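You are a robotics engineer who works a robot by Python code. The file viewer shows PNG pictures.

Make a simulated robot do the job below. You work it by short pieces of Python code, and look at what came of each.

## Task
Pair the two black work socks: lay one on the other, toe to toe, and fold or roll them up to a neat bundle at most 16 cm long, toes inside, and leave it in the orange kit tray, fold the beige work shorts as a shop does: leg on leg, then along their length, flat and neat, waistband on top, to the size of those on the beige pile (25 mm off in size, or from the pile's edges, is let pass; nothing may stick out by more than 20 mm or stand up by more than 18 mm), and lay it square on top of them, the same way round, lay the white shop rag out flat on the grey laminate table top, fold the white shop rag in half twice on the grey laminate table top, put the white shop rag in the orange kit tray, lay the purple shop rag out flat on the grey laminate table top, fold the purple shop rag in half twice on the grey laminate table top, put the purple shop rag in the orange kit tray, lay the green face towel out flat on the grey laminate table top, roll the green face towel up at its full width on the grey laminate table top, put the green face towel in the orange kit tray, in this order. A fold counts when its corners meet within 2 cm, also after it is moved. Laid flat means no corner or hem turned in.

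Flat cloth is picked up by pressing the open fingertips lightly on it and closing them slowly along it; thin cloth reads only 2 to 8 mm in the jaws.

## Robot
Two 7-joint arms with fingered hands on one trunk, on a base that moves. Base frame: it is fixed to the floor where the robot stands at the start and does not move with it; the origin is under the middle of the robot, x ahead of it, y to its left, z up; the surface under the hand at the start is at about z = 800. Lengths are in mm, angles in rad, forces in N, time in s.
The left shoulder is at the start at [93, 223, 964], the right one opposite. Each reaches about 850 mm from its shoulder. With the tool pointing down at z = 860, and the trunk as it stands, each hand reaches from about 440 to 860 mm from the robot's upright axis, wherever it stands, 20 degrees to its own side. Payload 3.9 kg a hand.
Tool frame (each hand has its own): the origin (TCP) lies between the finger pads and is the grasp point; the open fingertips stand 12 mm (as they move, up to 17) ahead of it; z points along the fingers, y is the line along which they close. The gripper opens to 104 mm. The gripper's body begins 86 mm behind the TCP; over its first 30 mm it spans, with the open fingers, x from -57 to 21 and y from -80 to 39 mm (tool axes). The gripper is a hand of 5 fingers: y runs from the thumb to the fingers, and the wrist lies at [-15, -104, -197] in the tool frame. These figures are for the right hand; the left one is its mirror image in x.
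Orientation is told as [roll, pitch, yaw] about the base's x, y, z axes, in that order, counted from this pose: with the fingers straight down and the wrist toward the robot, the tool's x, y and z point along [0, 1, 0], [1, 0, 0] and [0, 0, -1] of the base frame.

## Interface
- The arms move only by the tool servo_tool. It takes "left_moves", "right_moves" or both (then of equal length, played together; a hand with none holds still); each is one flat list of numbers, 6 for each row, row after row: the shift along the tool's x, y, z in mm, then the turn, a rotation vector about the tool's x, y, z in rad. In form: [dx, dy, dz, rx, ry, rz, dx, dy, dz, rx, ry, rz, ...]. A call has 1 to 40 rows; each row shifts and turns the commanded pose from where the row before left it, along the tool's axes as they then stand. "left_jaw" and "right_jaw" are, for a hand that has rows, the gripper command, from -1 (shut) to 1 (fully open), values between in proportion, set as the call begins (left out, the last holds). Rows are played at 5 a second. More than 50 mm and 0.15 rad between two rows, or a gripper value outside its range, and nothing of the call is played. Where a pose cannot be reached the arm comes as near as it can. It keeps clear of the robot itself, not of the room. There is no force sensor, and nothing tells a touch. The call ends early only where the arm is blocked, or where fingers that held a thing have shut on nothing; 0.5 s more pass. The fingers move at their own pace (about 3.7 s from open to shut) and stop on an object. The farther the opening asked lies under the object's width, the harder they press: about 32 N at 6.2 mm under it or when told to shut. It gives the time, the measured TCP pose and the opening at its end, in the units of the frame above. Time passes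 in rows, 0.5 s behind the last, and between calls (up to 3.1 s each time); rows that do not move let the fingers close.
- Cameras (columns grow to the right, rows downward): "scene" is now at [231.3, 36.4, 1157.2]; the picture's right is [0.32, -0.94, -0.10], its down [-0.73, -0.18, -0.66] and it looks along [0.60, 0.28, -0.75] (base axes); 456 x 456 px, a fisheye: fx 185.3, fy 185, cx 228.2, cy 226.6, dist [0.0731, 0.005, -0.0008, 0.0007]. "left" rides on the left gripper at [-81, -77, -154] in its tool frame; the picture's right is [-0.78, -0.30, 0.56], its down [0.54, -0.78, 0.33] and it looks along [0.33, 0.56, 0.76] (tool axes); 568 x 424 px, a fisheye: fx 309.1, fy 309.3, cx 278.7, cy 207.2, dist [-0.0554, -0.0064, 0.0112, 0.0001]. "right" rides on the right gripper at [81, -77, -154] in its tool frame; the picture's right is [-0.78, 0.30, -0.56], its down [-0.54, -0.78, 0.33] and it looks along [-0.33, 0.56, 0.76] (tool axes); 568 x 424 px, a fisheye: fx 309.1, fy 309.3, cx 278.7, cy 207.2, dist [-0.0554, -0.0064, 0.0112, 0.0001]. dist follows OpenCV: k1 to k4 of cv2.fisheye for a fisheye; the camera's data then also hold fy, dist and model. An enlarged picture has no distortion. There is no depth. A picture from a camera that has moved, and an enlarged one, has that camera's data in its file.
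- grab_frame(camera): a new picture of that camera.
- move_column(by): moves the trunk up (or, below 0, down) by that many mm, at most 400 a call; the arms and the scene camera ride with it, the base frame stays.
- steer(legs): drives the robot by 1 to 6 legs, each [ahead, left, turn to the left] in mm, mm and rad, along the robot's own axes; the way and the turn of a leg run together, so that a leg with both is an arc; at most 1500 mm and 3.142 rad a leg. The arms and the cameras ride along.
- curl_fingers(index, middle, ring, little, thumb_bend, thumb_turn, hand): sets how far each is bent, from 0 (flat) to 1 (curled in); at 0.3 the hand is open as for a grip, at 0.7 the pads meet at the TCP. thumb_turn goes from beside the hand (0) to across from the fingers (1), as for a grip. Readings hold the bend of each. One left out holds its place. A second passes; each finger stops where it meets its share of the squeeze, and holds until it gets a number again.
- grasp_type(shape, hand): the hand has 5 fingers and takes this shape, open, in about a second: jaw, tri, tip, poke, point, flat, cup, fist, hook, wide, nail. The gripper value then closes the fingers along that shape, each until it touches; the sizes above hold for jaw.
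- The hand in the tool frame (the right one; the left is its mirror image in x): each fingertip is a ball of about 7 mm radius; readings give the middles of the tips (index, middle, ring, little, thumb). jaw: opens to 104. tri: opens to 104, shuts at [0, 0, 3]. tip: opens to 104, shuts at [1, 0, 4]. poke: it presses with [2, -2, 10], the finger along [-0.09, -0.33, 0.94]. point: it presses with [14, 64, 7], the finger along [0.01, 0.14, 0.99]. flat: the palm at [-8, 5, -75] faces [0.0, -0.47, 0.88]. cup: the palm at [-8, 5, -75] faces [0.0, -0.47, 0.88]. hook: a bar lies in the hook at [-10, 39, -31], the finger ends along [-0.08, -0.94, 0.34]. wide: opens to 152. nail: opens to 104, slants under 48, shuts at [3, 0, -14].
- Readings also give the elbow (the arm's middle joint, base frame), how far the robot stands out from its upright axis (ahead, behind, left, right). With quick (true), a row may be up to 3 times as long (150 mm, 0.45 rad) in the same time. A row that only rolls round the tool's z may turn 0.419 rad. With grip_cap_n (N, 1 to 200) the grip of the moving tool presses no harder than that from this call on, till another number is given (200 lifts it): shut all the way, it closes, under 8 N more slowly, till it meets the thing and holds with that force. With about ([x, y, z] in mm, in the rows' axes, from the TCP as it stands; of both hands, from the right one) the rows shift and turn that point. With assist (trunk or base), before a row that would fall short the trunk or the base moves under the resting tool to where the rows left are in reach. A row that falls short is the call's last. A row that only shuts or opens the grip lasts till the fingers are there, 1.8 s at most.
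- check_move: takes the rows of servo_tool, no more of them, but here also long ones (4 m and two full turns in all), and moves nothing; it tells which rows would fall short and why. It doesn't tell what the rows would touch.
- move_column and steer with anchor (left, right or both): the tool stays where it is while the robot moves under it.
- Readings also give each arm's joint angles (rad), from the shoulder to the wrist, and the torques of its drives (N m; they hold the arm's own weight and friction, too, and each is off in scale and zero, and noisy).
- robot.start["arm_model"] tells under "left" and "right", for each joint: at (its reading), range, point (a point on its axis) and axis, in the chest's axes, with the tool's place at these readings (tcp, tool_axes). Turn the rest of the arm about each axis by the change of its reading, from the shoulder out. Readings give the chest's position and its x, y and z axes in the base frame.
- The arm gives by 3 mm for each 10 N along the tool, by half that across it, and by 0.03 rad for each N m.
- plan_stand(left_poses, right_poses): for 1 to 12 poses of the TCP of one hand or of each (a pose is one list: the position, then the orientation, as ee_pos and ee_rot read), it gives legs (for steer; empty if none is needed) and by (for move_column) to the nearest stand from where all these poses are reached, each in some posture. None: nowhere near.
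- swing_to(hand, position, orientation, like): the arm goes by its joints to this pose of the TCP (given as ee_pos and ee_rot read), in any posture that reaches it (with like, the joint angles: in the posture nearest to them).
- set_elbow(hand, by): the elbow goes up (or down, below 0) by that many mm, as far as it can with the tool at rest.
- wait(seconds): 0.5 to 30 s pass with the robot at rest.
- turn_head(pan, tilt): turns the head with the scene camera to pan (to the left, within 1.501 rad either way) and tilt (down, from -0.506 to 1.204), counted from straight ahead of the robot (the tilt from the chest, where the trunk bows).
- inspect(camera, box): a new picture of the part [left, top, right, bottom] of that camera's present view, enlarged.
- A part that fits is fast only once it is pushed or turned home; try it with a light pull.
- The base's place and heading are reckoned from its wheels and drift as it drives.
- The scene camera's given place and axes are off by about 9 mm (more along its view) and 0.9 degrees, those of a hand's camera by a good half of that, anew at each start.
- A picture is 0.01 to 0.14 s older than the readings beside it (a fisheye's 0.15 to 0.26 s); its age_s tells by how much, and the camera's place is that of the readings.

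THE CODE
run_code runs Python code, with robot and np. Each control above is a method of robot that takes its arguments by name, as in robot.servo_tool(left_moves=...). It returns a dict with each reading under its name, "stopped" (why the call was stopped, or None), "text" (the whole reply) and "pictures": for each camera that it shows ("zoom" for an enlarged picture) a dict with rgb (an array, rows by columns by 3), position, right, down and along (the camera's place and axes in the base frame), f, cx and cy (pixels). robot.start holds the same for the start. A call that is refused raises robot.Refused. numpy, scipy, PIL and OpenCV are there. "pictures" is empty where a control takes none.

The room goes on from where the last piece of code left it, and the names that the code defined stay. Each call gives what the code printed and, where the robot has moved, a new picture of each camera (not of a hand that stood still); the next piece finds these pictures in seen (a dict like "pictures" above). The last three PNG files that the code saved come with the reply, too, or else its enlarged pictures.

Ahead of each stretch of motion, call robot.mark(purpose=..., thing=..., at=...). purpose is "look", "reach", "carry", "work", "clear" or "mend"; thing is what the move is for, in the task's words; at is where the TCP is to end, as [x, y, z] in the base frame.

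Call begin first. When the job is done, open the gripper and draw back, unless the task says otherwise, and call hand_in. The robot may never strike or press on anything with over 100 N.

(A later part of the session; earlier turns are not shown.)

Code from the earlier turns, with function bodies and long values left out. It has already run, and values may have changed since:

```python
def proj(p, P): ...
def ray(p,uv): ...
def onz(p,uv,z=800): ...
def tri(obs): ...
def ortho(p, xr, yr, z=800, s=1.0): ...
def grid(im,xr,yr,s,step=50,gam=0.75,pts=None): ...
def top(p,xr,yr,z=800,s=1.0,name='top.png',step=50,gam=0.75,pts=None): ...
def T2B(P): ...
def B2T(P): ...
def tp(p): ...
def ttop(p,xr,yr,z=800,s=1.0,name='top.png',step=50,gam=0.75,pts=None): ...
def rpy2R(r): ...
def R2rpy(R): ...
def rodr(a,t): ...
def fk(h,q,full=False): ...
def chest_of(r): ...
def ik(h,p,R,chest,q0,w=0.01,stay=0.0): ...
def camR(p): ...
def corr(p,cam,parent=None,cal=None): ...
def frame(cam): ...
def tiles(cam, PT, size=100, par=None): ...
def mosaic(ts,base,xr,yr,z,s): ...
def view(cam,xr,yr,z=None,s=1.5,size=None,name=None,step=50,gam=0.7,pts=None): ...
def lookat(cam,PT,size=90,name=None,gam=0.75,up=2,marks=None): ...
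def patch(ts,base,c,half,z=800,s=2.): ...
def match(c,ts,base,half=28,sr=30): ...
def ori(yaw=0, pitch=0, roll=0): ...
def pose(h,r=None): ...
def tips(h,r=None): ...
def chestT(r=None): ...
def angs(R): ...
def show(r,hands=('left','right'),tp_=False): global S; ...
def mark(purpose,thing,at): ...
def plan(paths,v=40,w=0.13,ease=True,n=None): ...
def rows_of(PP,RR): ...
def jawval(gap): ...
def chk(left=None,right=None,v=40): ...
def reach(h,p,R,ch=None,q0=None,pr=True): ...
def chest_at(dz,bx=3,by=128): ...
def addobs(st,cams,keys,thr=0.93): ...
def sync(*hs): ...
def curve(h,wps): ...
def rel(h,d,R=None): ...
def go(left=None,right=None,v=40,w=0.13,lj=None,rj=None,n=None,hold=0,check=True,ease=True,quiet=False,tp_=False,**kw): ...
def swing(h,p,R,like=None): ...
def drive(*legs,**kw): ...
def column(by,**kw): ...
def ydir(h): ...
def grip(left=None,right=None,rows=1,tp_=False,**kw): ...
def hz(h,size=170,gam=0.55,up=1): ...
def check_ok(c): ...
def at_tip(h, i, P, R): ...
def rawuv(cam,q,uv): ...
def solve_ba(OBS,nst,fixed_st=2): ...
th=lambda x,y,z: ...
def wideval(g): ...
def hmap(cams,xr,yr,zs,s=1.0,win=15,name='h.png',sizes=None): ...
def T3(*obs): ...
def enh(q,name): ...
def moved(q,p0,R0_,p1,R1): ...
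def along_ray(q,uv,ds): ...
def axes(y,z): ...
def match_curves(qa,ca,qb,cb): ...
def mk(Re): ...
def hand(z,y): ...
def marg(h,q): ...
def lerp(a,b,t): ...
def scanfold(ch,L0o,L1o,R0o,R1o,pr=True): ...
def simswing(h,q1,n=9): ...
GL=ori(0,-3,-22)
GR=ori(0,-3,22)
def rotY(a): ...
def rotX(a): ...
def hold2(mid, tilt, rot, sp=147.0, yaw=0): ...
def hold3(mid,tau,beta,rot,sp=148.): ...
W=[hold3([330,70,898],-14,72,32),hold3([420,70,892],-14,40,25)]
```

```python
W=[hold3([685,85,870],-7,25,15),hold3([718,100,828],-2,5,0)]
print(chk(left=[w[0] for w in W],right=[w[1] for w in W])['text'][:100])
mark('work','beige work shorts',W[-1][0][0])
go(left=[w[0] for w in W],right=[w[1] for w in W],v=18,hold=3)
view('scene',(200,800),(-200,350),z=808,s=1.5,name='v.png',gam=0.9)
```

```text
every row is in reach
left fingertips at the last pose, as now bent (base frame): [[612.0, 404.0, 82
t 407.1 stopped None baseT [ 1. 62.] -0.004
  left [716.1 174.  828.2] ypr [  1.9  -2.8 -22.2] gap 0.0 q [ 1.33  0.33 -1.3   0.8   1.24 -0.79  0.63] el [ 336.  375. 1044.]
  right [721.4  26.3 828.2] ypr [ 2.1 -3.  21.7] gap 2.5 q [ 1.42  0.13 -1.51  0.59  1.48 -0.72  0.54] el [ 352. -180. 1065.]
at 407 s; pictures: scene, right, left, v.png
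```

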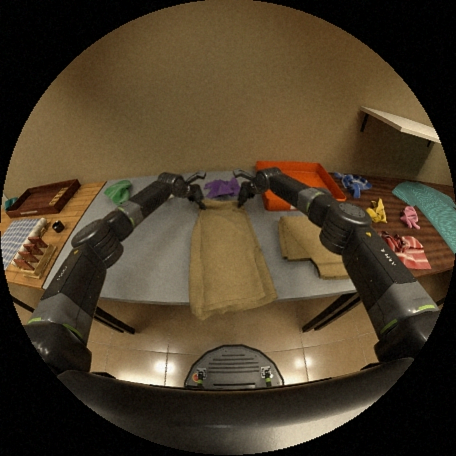

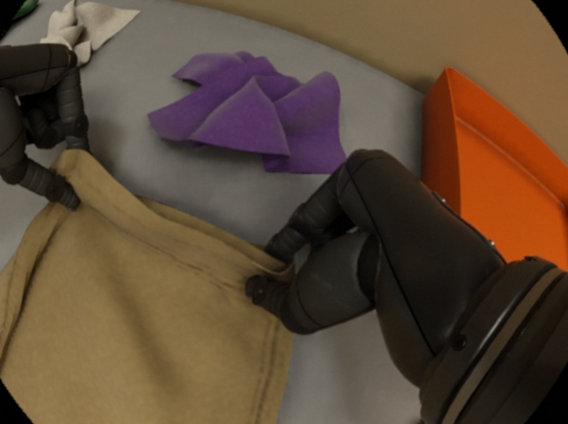

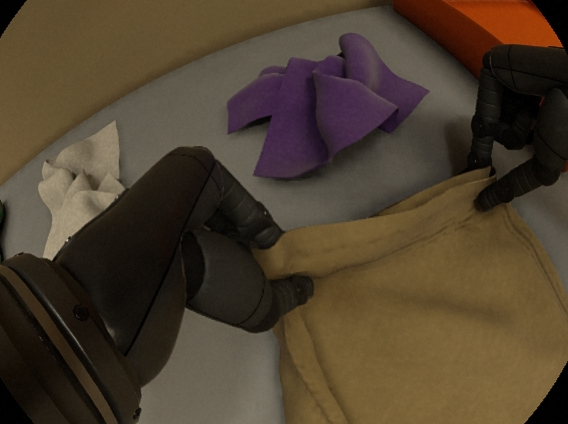

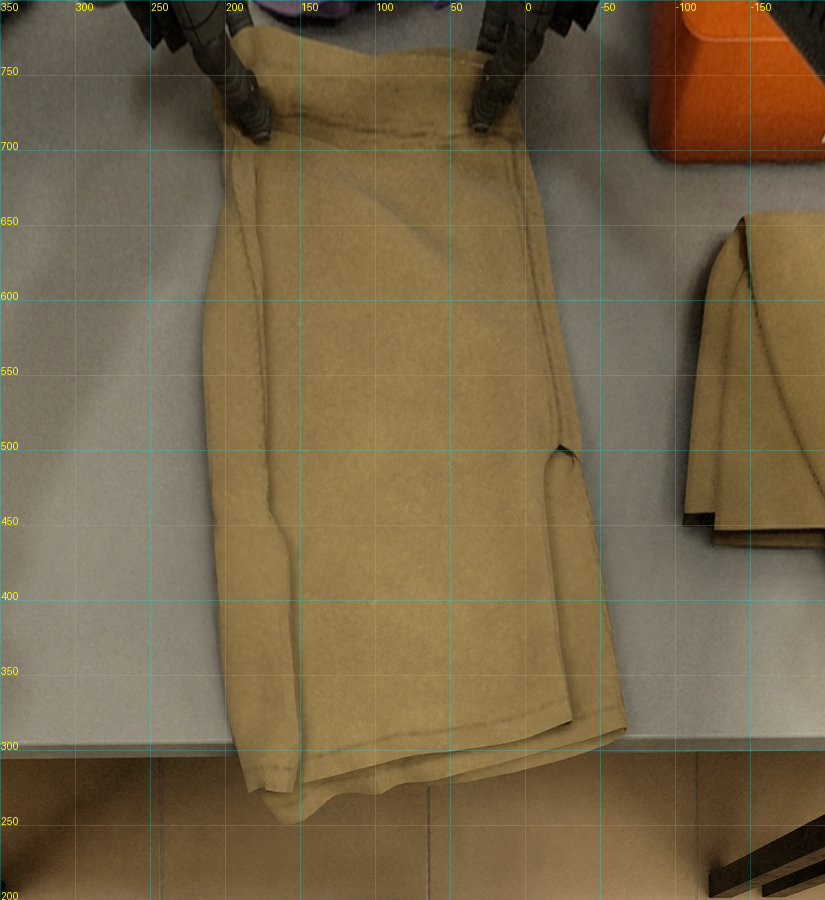

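```python
mark('clear','beige work shorts',[700,240,930])
grip(left=jawval(40),right=jawval(40),rows=7)
go(left=[([728,176,845],None),([725,190,885],rotY(5)@GL),([660,270,935],ori(-35,10,-10))],right=[([732,26,845],None),([728,20,885],rotY(5)@GR),([680,0,935],ori(15,8,15))],v=30,hold=3)
view('scene',(200,800),(-200,350),z=808,s=1.5,name='v.png',gam=0.9)
qa=lookat('left',[715,180,810],size=170,name='a.png',gam=0.65,up=2)
qb=lookat('right',[720,130,810],size=200,name='b.png',gam=0.65,up=2)
```

```text
t 409.8 stopped None baseT [ 1. 62.] -0.004
  left [716.6 174.3 827.4] ypr [  1.9  -2.8 -22.2] gap 40.3 q [ 1.33  0.32 -1.3   0.8   1.24 -0.79  0.63] el [ 336.  374. 1044.]
  right [721.6  26.2 828. ] ypr [ 2.1 -3.  21.7] gap 41.6 q [ 1.42  0.13 -1.51  0.59  1.47 -0.72  0.54] el [ 352. -180. 1065.]
t 413.0 stopped None baseT [ 1. 62.] -0.004
  left [660.7 270.2 934.4] ypr [-34.9  10.1 -10.1] gap 40.1 q [ 1.36  0.69 -1.12  1.15  1.64 -0.95 -0.28] el [ 289.  483. 1070.]
  right [680.4   1.  934.5] ypr [14.8  8.  15. ] gap 41.5 q [ 1.6   0.46 -1.59  1.21  1.33 -0.72  0.66] el [ 333. -286. 1122.]
at 413 s; pictures: scene, right, left, v.png, a.png, b.png
```

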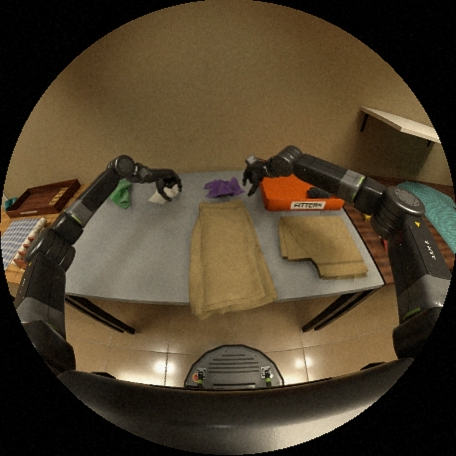

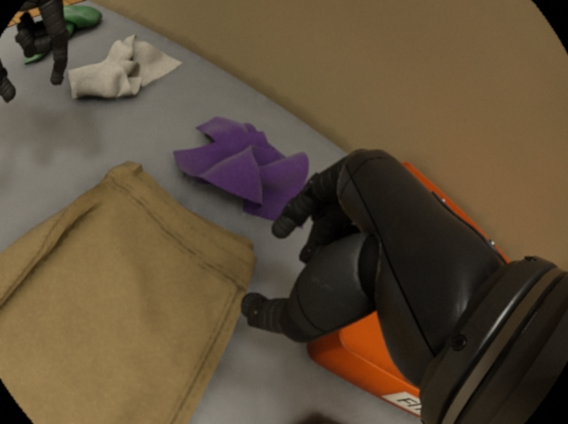

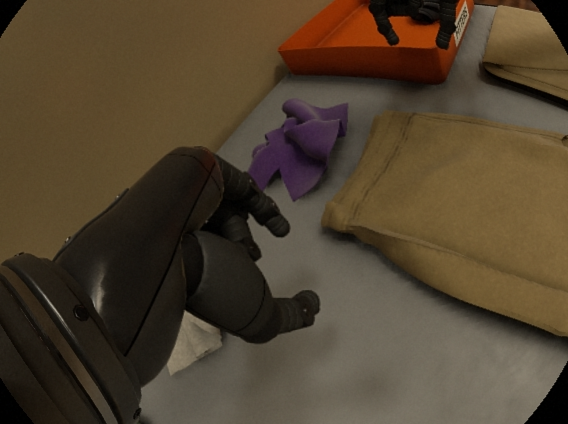

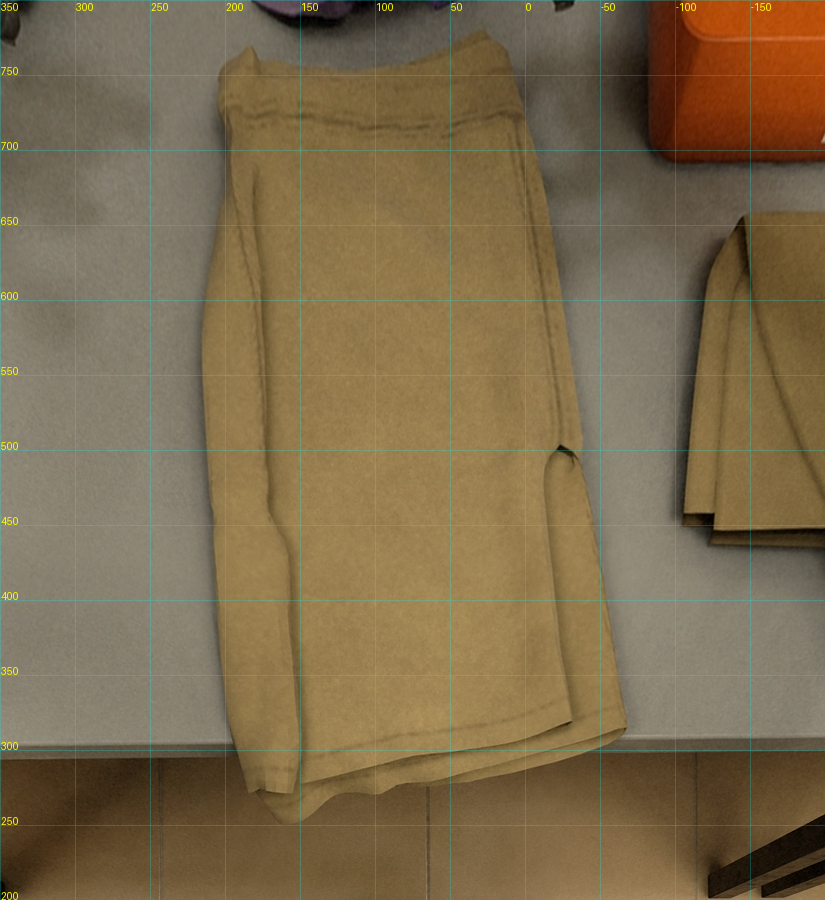

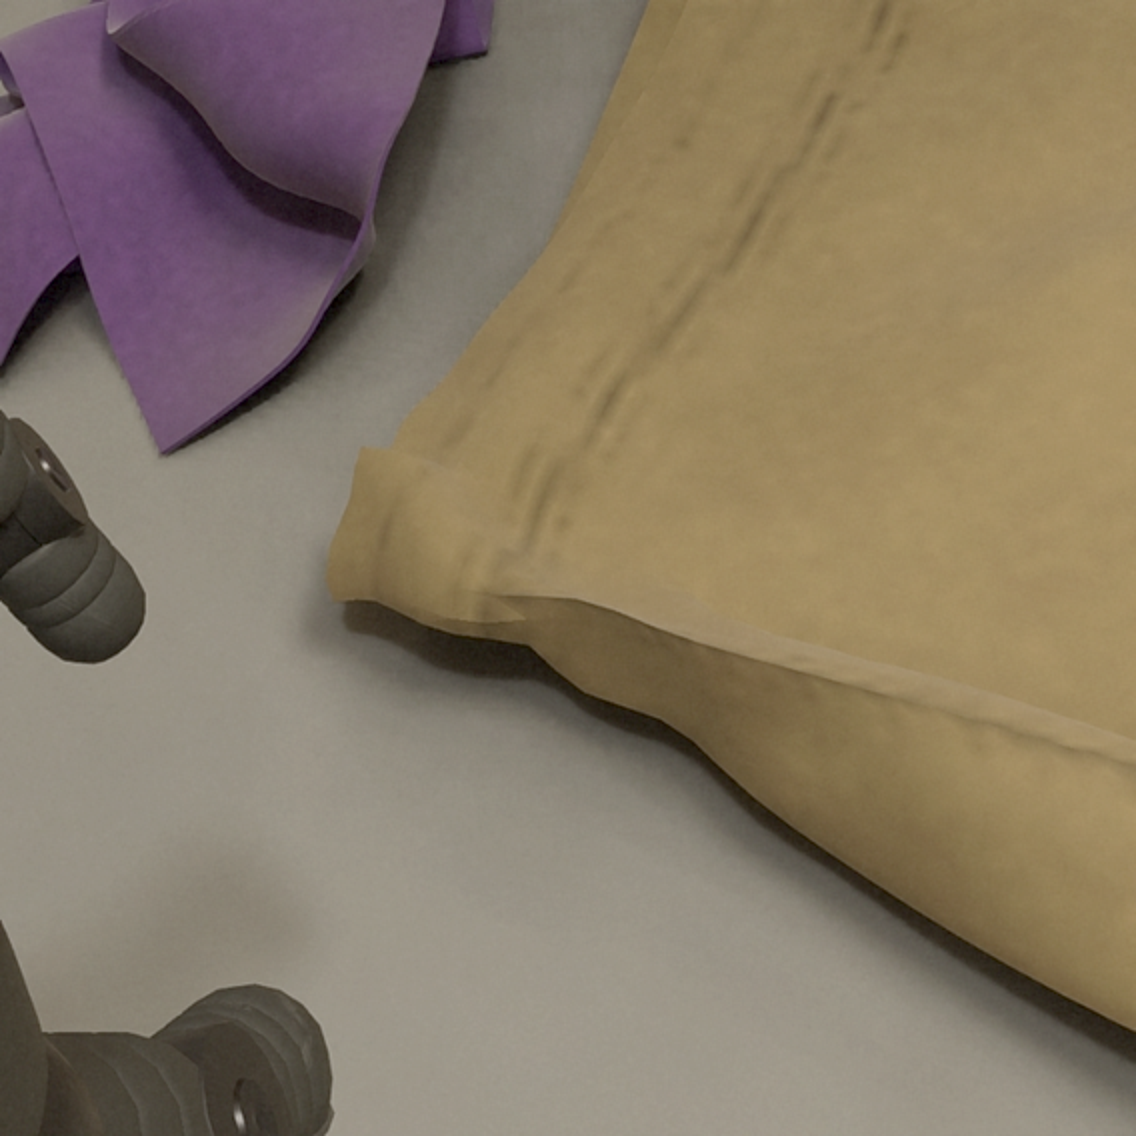

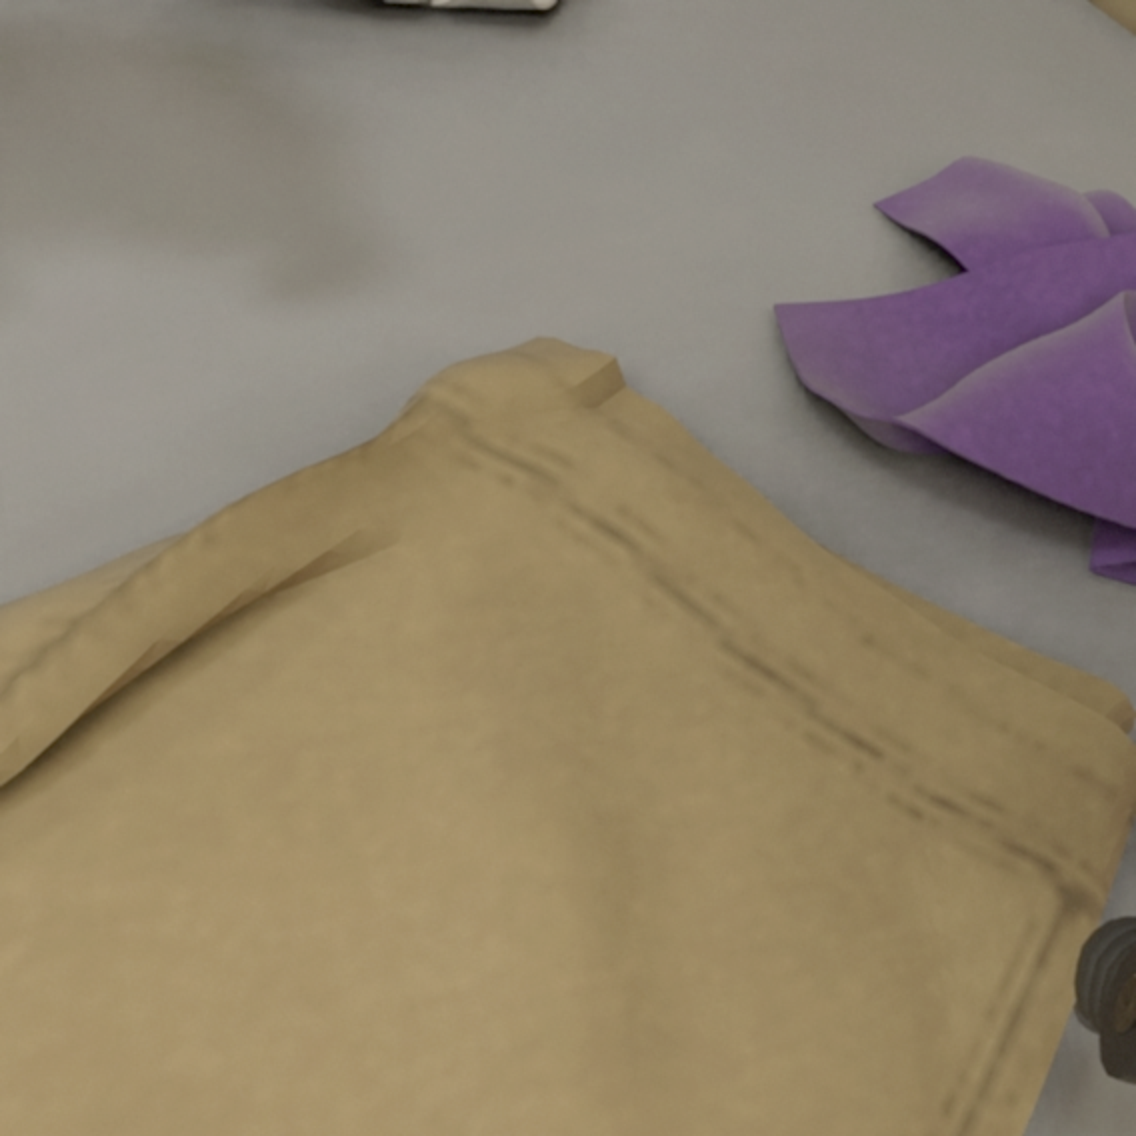

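```python
qa=lookat('scene',[285,150,800],size=60,name='a.png',gam=0.7,up=2); enh(qa,'a.png')
qb=lookat('left',[560,200,810],size=220,name='b.png',gam=0.6,up=2)
qc=lookat('scene',[400,-30,810],size=80,name='c.png',gam=0.7,up=2); enh(qc,'c.png')
```

```text
at 413 s; pictures: a.png, b.png, c.png
```

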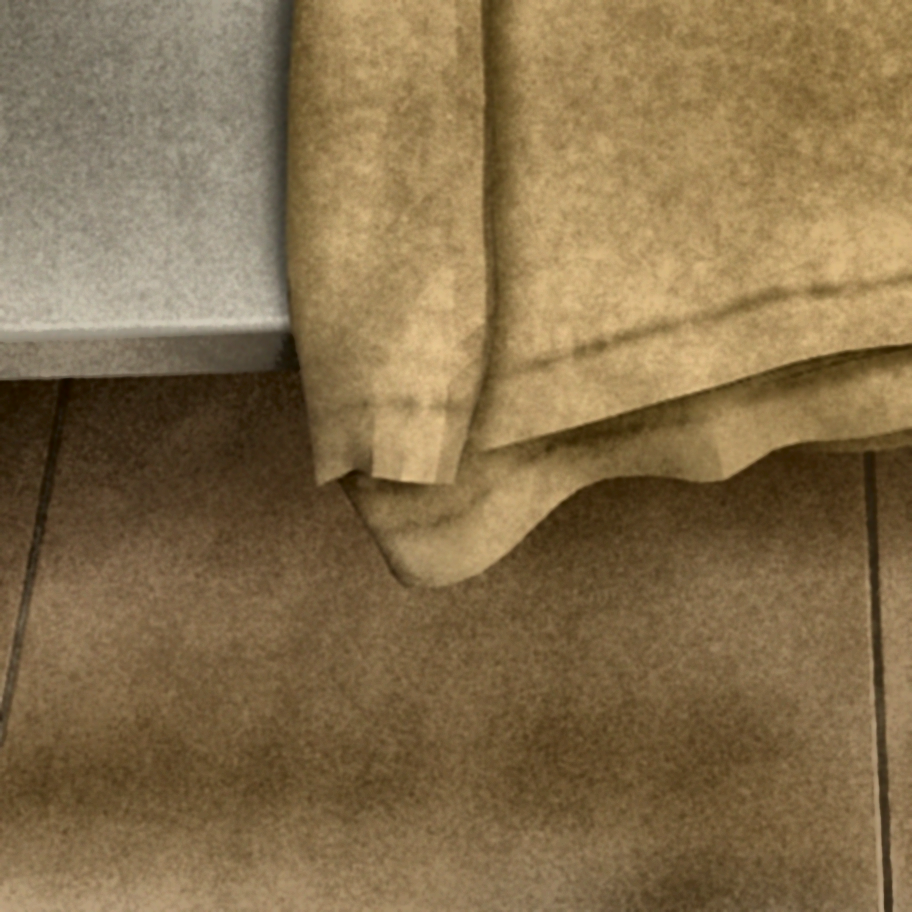

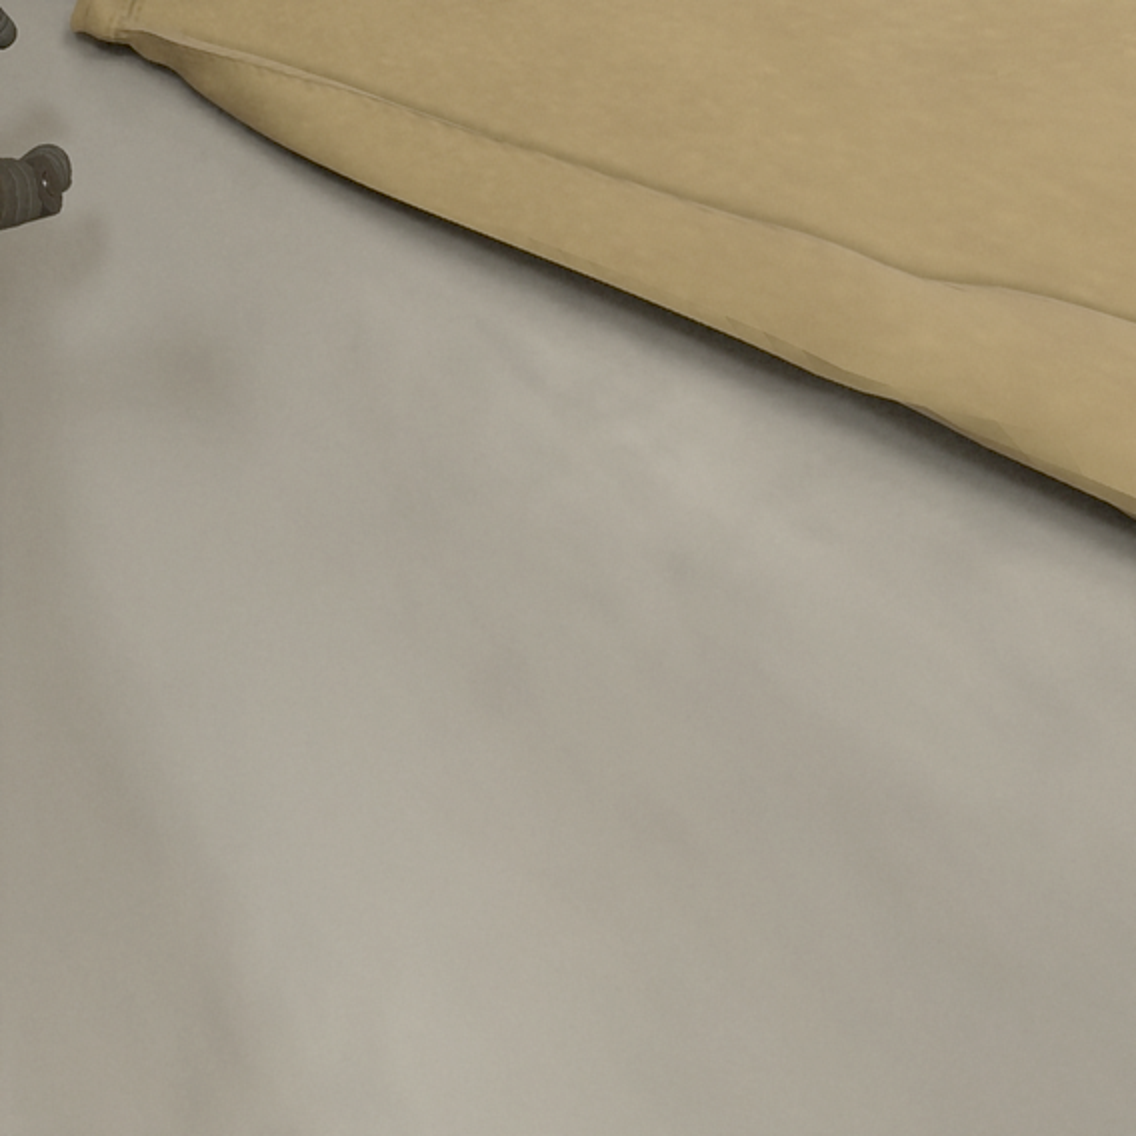

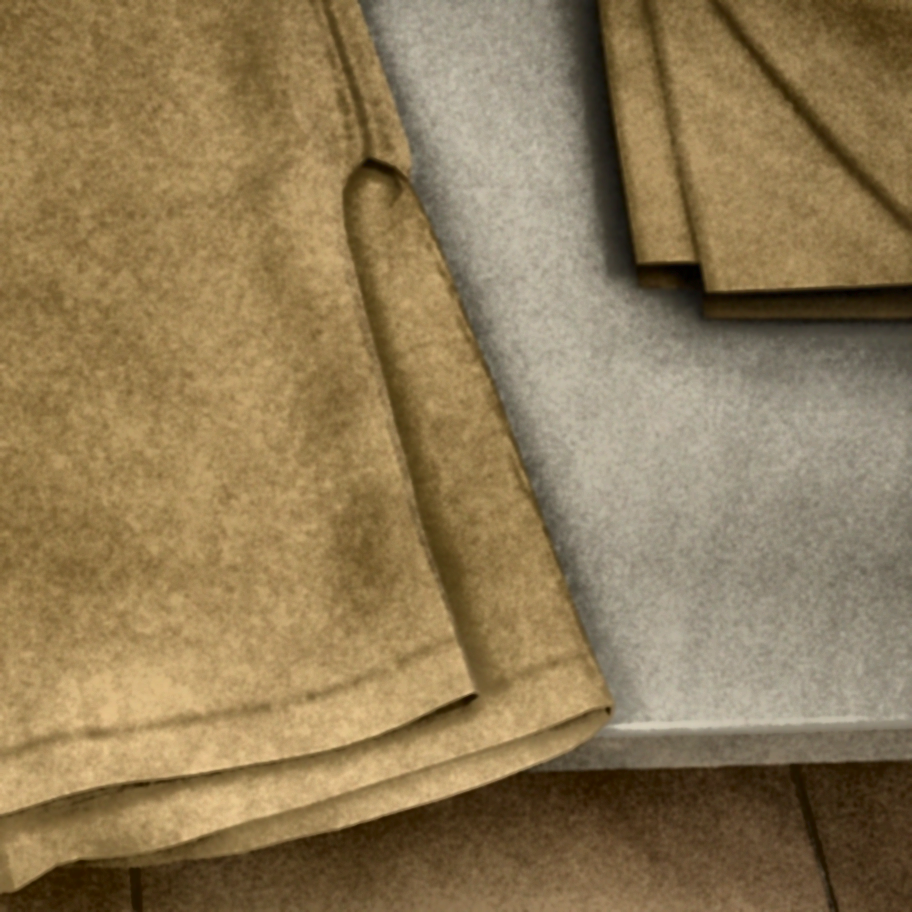

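```python
mark('mend','beige work shorts',[400,185,880])
RS=ori(-90,-10,0)
go(left=[([520,230,915],ori(-65,0,-4)),([400,185,880],RS)],v=40,lj=jawval(80),hold=3,tp_=True)
Z,C=hmap(['scene','left'],(260,560),(60,280),list(range(800,842,2)),s=2.2,win=12,name='h.png')
qb=lookat('left',[360,180,810],size=260,name='b.png',gam=0.6,up=2)
```

```text
t 415.5 stopped None baseT [ 1. 62.] -0.004
  left [399.5 184.5 879.6] ypr [-90.1  -9.9   0.1] gap 81.1 q [ 1.31  0.82 -1.3   1.96  1.59 -1.26 -0.48] el [ 260.  514. 1064.]
    tips [[0.2, 46.0, 4.4], [8.7, -3.6, -46.8], [25.2, -7.1, -55.1], [36.4, -7.1, -62.6], [0.5, -48.6, 3.2]] bend [0.39, 0.93, 0.95, 0.96, 0.38, 0.99] tq [12.55, 1.23, 6.31, 1.35, 0.41, 0.8, -0.05]
at 416 s; pictures: scene, left, h.png, b.png
```

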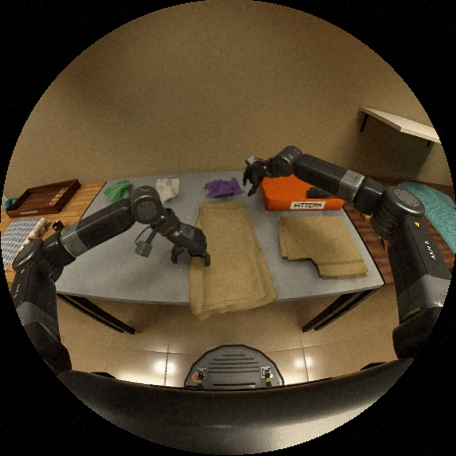

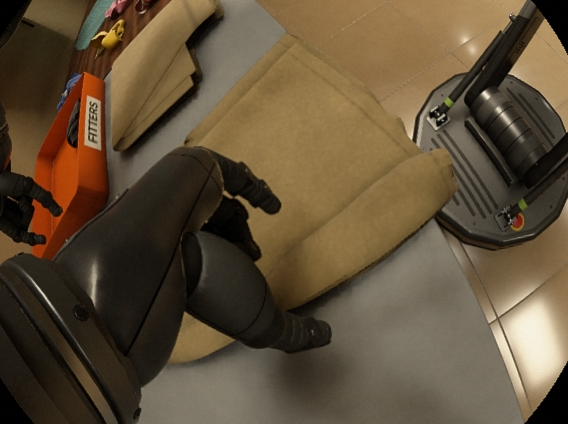

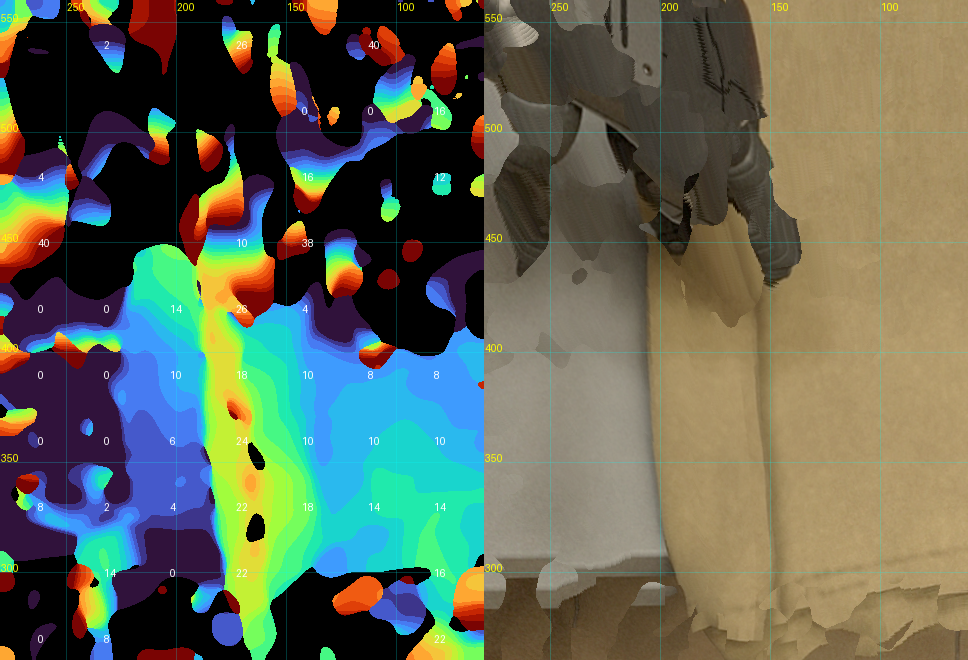

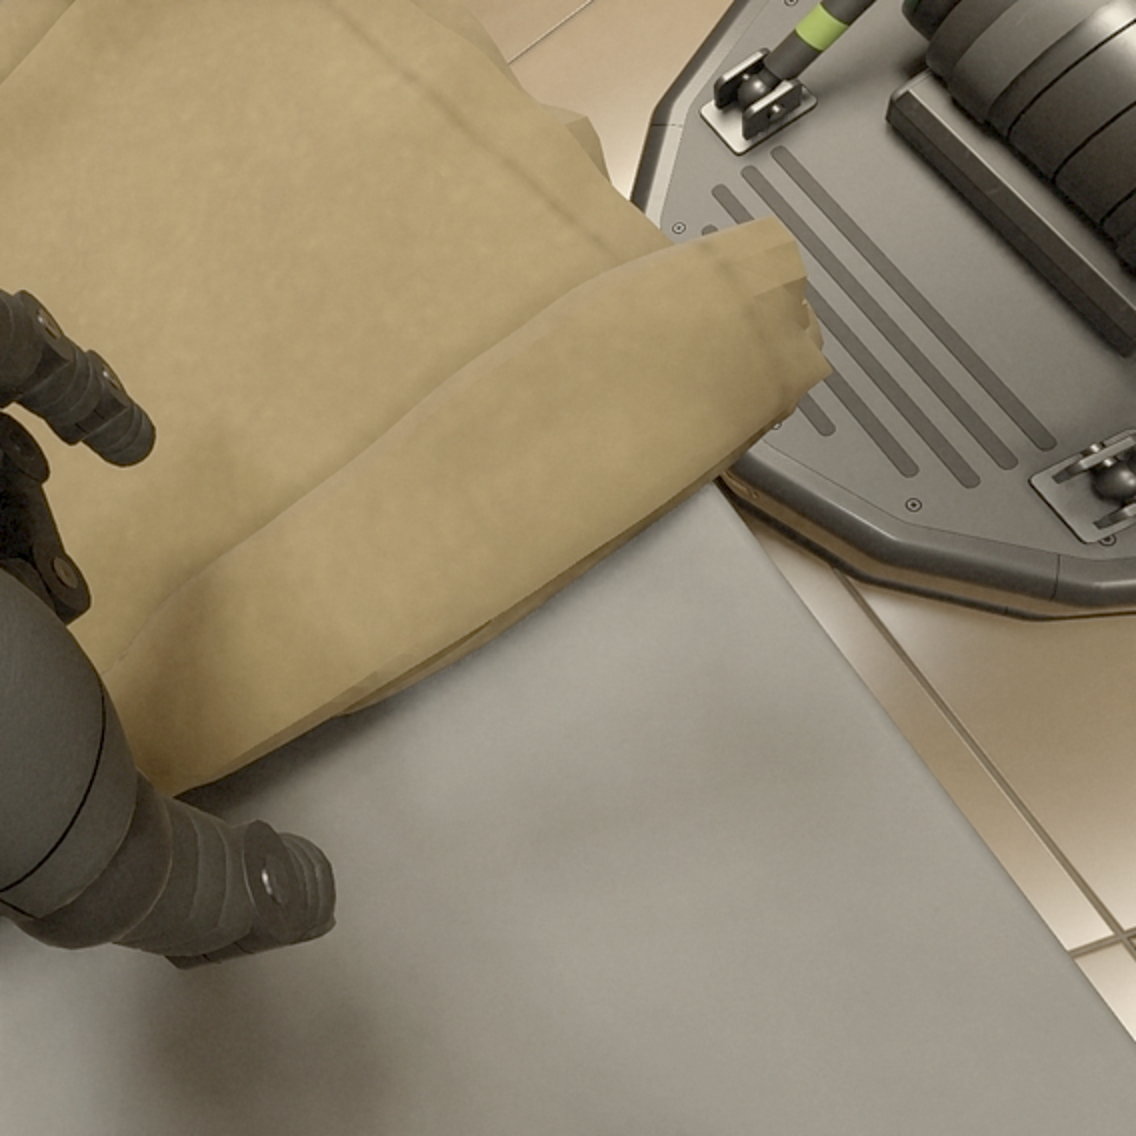

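```python
print(at_tip('left',0,[410,138,816.5],RS))
A=lambda P,R=RS: at_tip('left',0,P,R)
mark('mend','beige work shorts',A([410,240,820])[0])
go(left=[A([410,138,830]),A([410,140,816.5]),A([410,176,817]),A([410,205,828]),A([410,240,819])],v=14,hold=3)
view('scene',(200,800),(-200,350),z=808,s=1.5,name='v.png',gam=0.9)
qb=lookat('left',[360,200,810],size=300,name='b.png',gam=0.6,up=2)
```

```text
(array([409.8 , 182.54, 828.82]), array([[ 1.  ,  0.  , -0.  ],
       [ 0.  , -0.98,  0.17],
       [ 0.  , -0.17, -0.98]]))
t 418.8 stopped None baseT [ 1. 62.] -0.004
  left [409.7 284.3 831. ] ypr [-90.   -9.9   0.1] gap 81.1 q [ 1.2   1.03 -1.29  1.88  1.66 -1.2  -0.83] el [ 202.  560. 1061.]
at 419 s; pictures: scene, left, v.png, b.png
```

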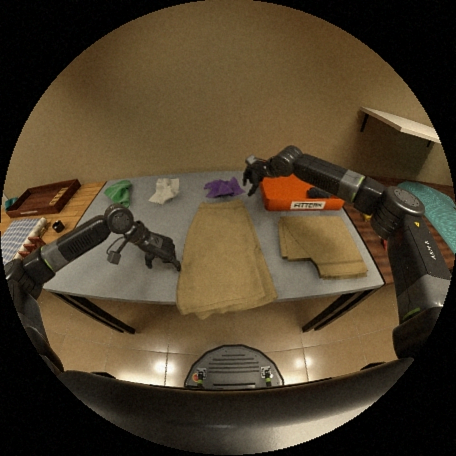

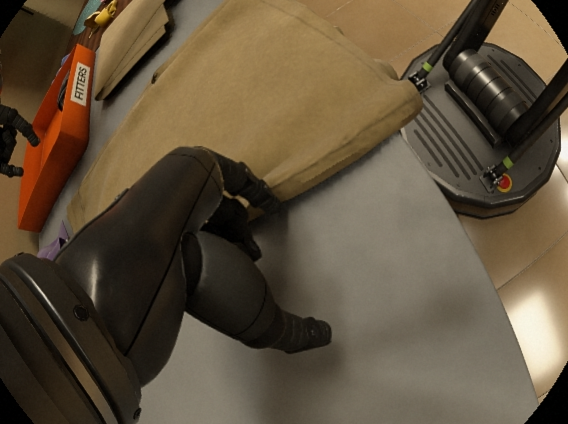

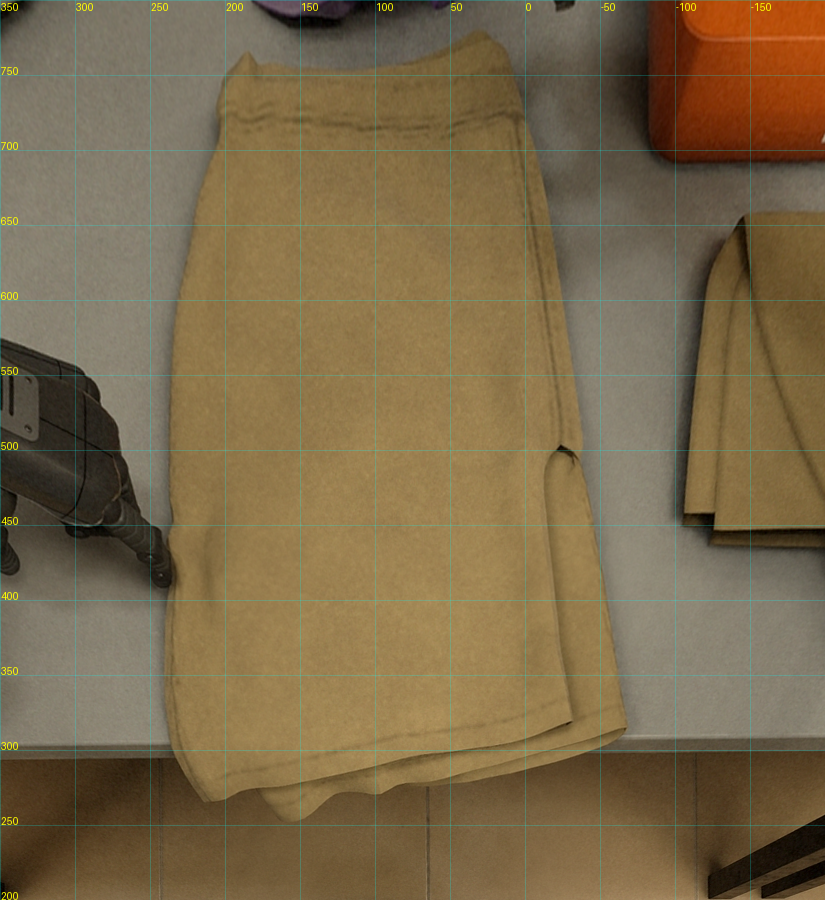

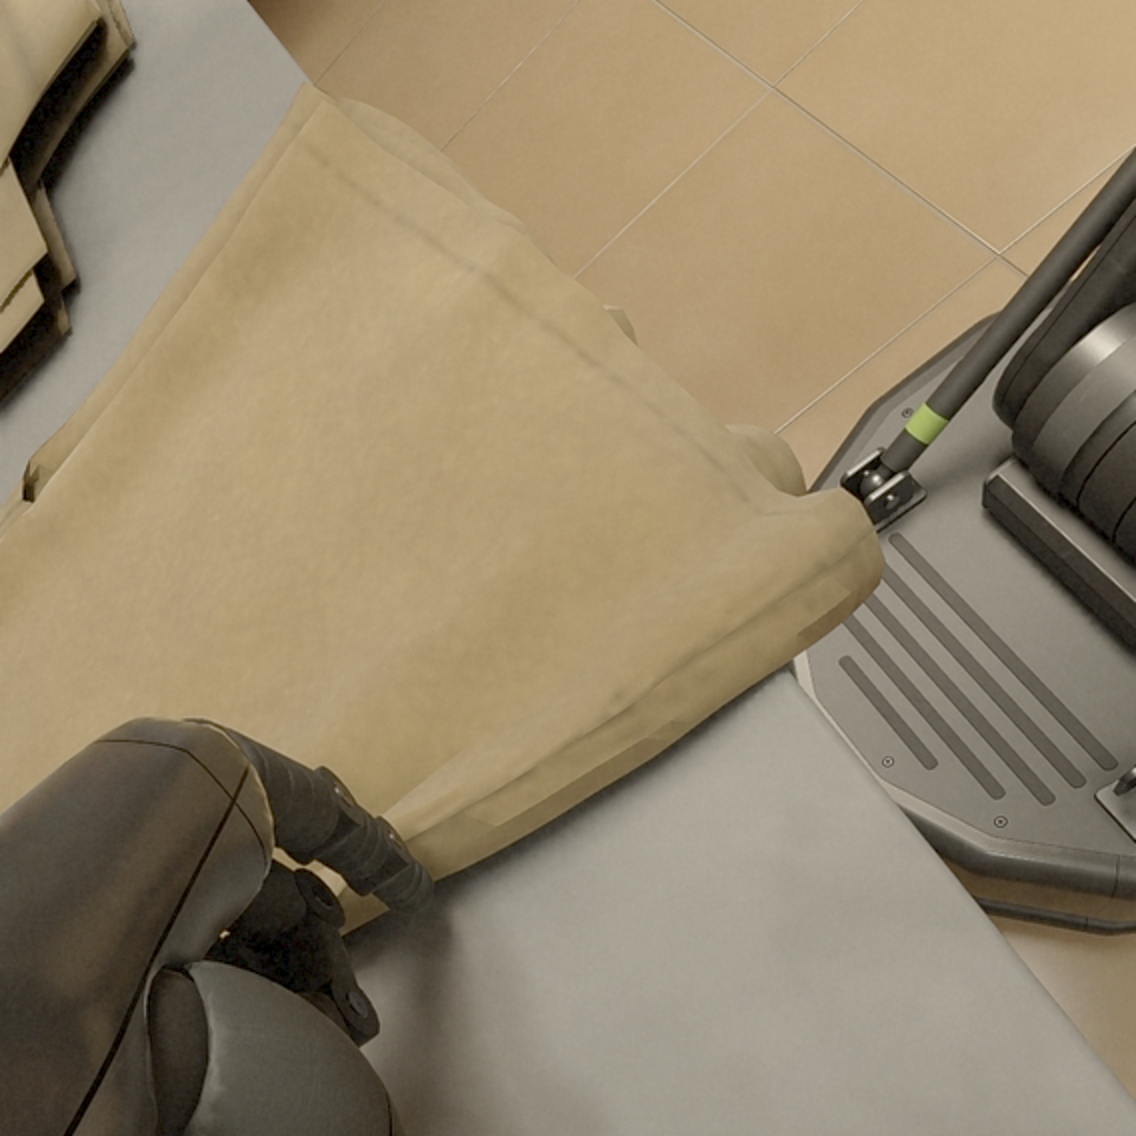

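```python
RP=ori(-90,0,0)
mark('mend','beige work shorts',[338,230,811])
go(left=[([400,285,858],ori(-90,-6,0)),([345,236,858],RP)],v=22,lj=jawval(24),hold=4)
go(left=[([338,230,835],RP),([338,230,811],RP)],v=20,hold=1)
grip(left=-1,rows=1,grip_cap_n=20); grip(left=-1,rows=1)
mark('mend','beige work shorts',[345,150,960])
go(left=[([338,215,880],ori(-90,12,0)),([345,150,965],ori(-90,20,0))],v=28,hold=3)
view('scene',(200,800),(-200,350),z=806,s=1.5,name='v.png',gam=0.9)
qb=lookat('left',[450,170,810],size=400,name='b.png',gam=0.6,up=2)
```

```text
t 421.3 stopped None baseT [ 1. 62.] -0.004
  left [344.8 236.1 857.4] ypr [-90.    0.2   0. ] gap 25.0 q [ 1.14  1.14 -1.26  2.14  1.73 -1.03 -0.72] el [ 170.  579. 1068.]
t 422.5 stopped None baseT [ 1. 62.] -0.004
  left [338.  228.8 813.2] ypr [-90.    0.4   0.1] gap 26.4 q [ 1.04  1.11 -1.31  2.11  1.64 -0.94 -0.75] el [ 170.  573. 1050.]
    left stands off its aim by [ 0.  -1.2  2.2]
t 425.0 stopped None baseT [ 1. 62.] -0.004
  left [339.  228.3 814.2] ypr [-90.    0.5   0.2] gap 0.0 q [ 1.05  1.11 -1.31  2.11  1.64 -0.94 -0.75] el [ 170.  573. 1050.]
t 425.7 stopped None baseT [ 1. 62.] -0.004
  left [339.  228.3 814.2] ypr [-89.9   0.5   0.2] gap 0.0 q [ 1.05  1.11 -1.31  2.11  1.64 -0.94 -0.75] el [ 170.  573. 1050.]
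t 428.1 stopped None baseT [ 1. 62.] -0.004
  left [345.6 149.7 964.9] ypr [-89.9  20.1   0. ] gap 0.0 q [ 1.2   1.06 -1.12  2.18  1.98 -0.88 -0.67] el [ 195.  566. 1069.]
at 428 s; pictures: scene, left, v.png, b.png
```

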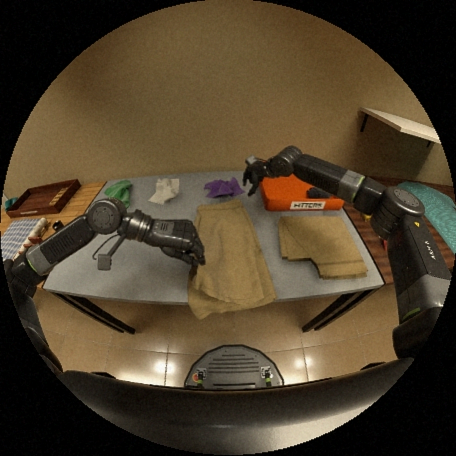

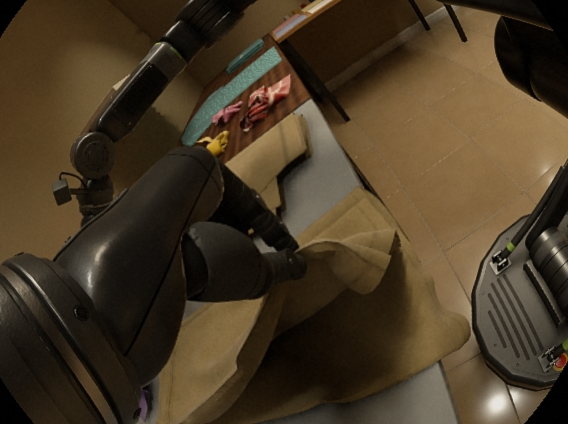

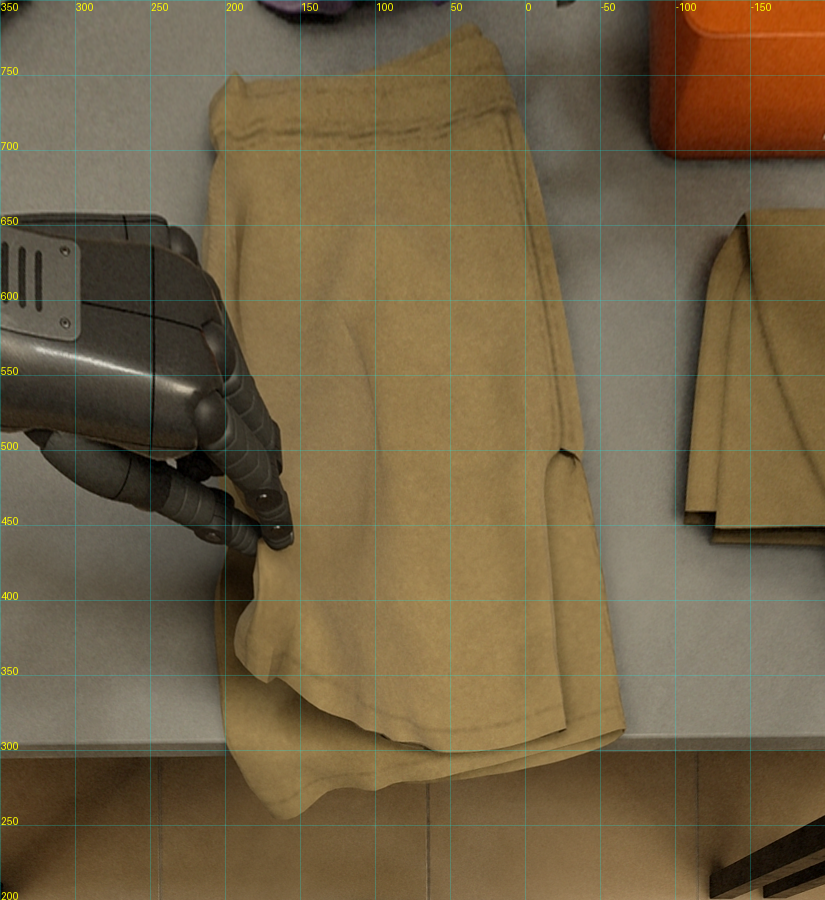

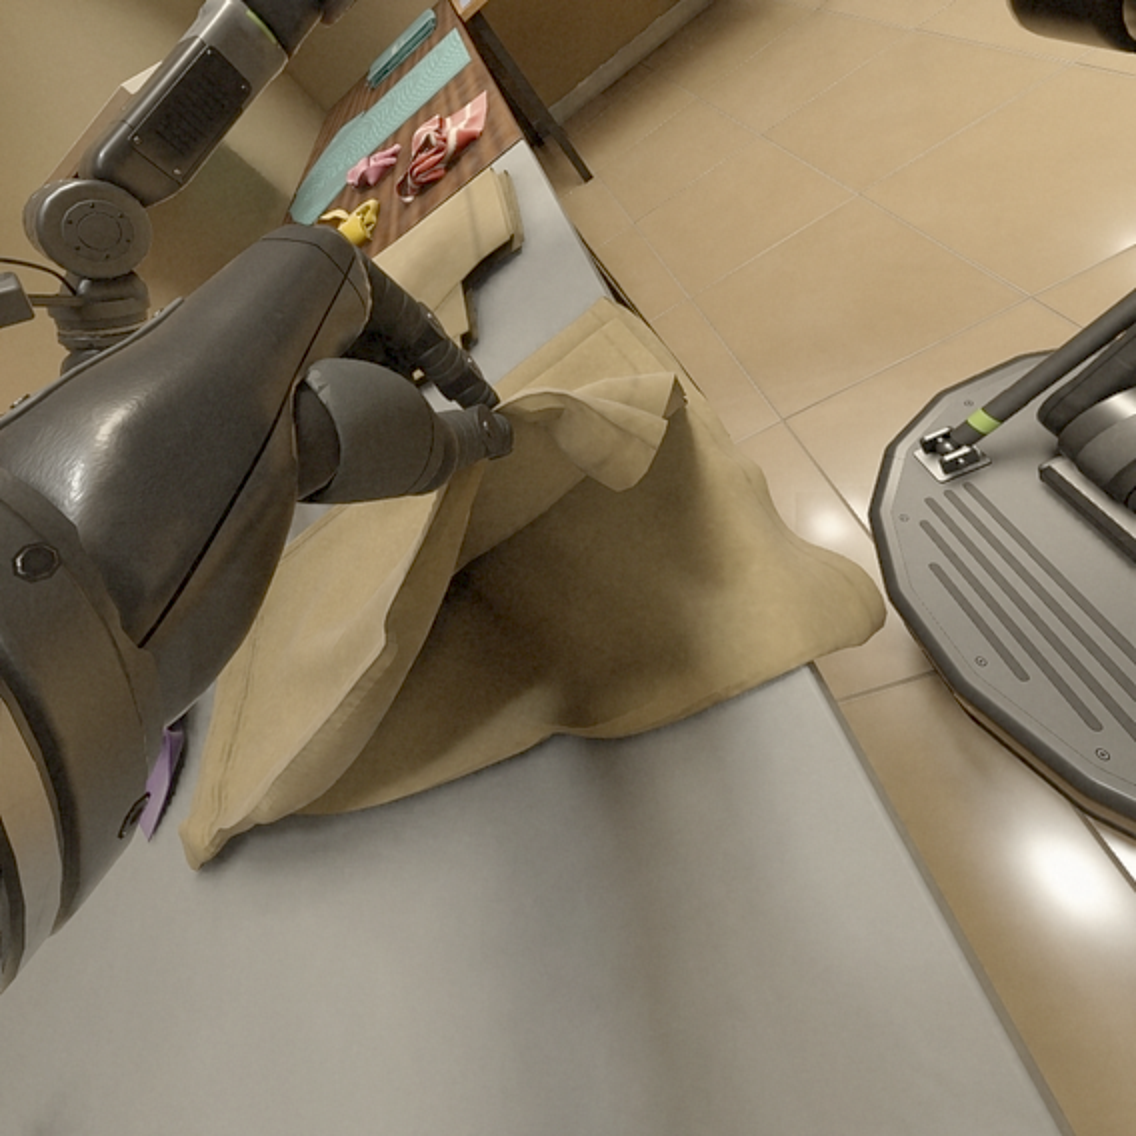

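```python
qa=lookat('left',[690,200,815],size=110,name='a.png',gam=0.55,up=2)
qb=lookat('right',[690,190,815],size=150,name='b.png',gam=0.6,up=2)
qc=lookat('scene',[690,190,815],size=50,name='c.png',gam=0.7,up=2)
```

```text
at 428 s; pictures: a.png, b.png, c.png
```

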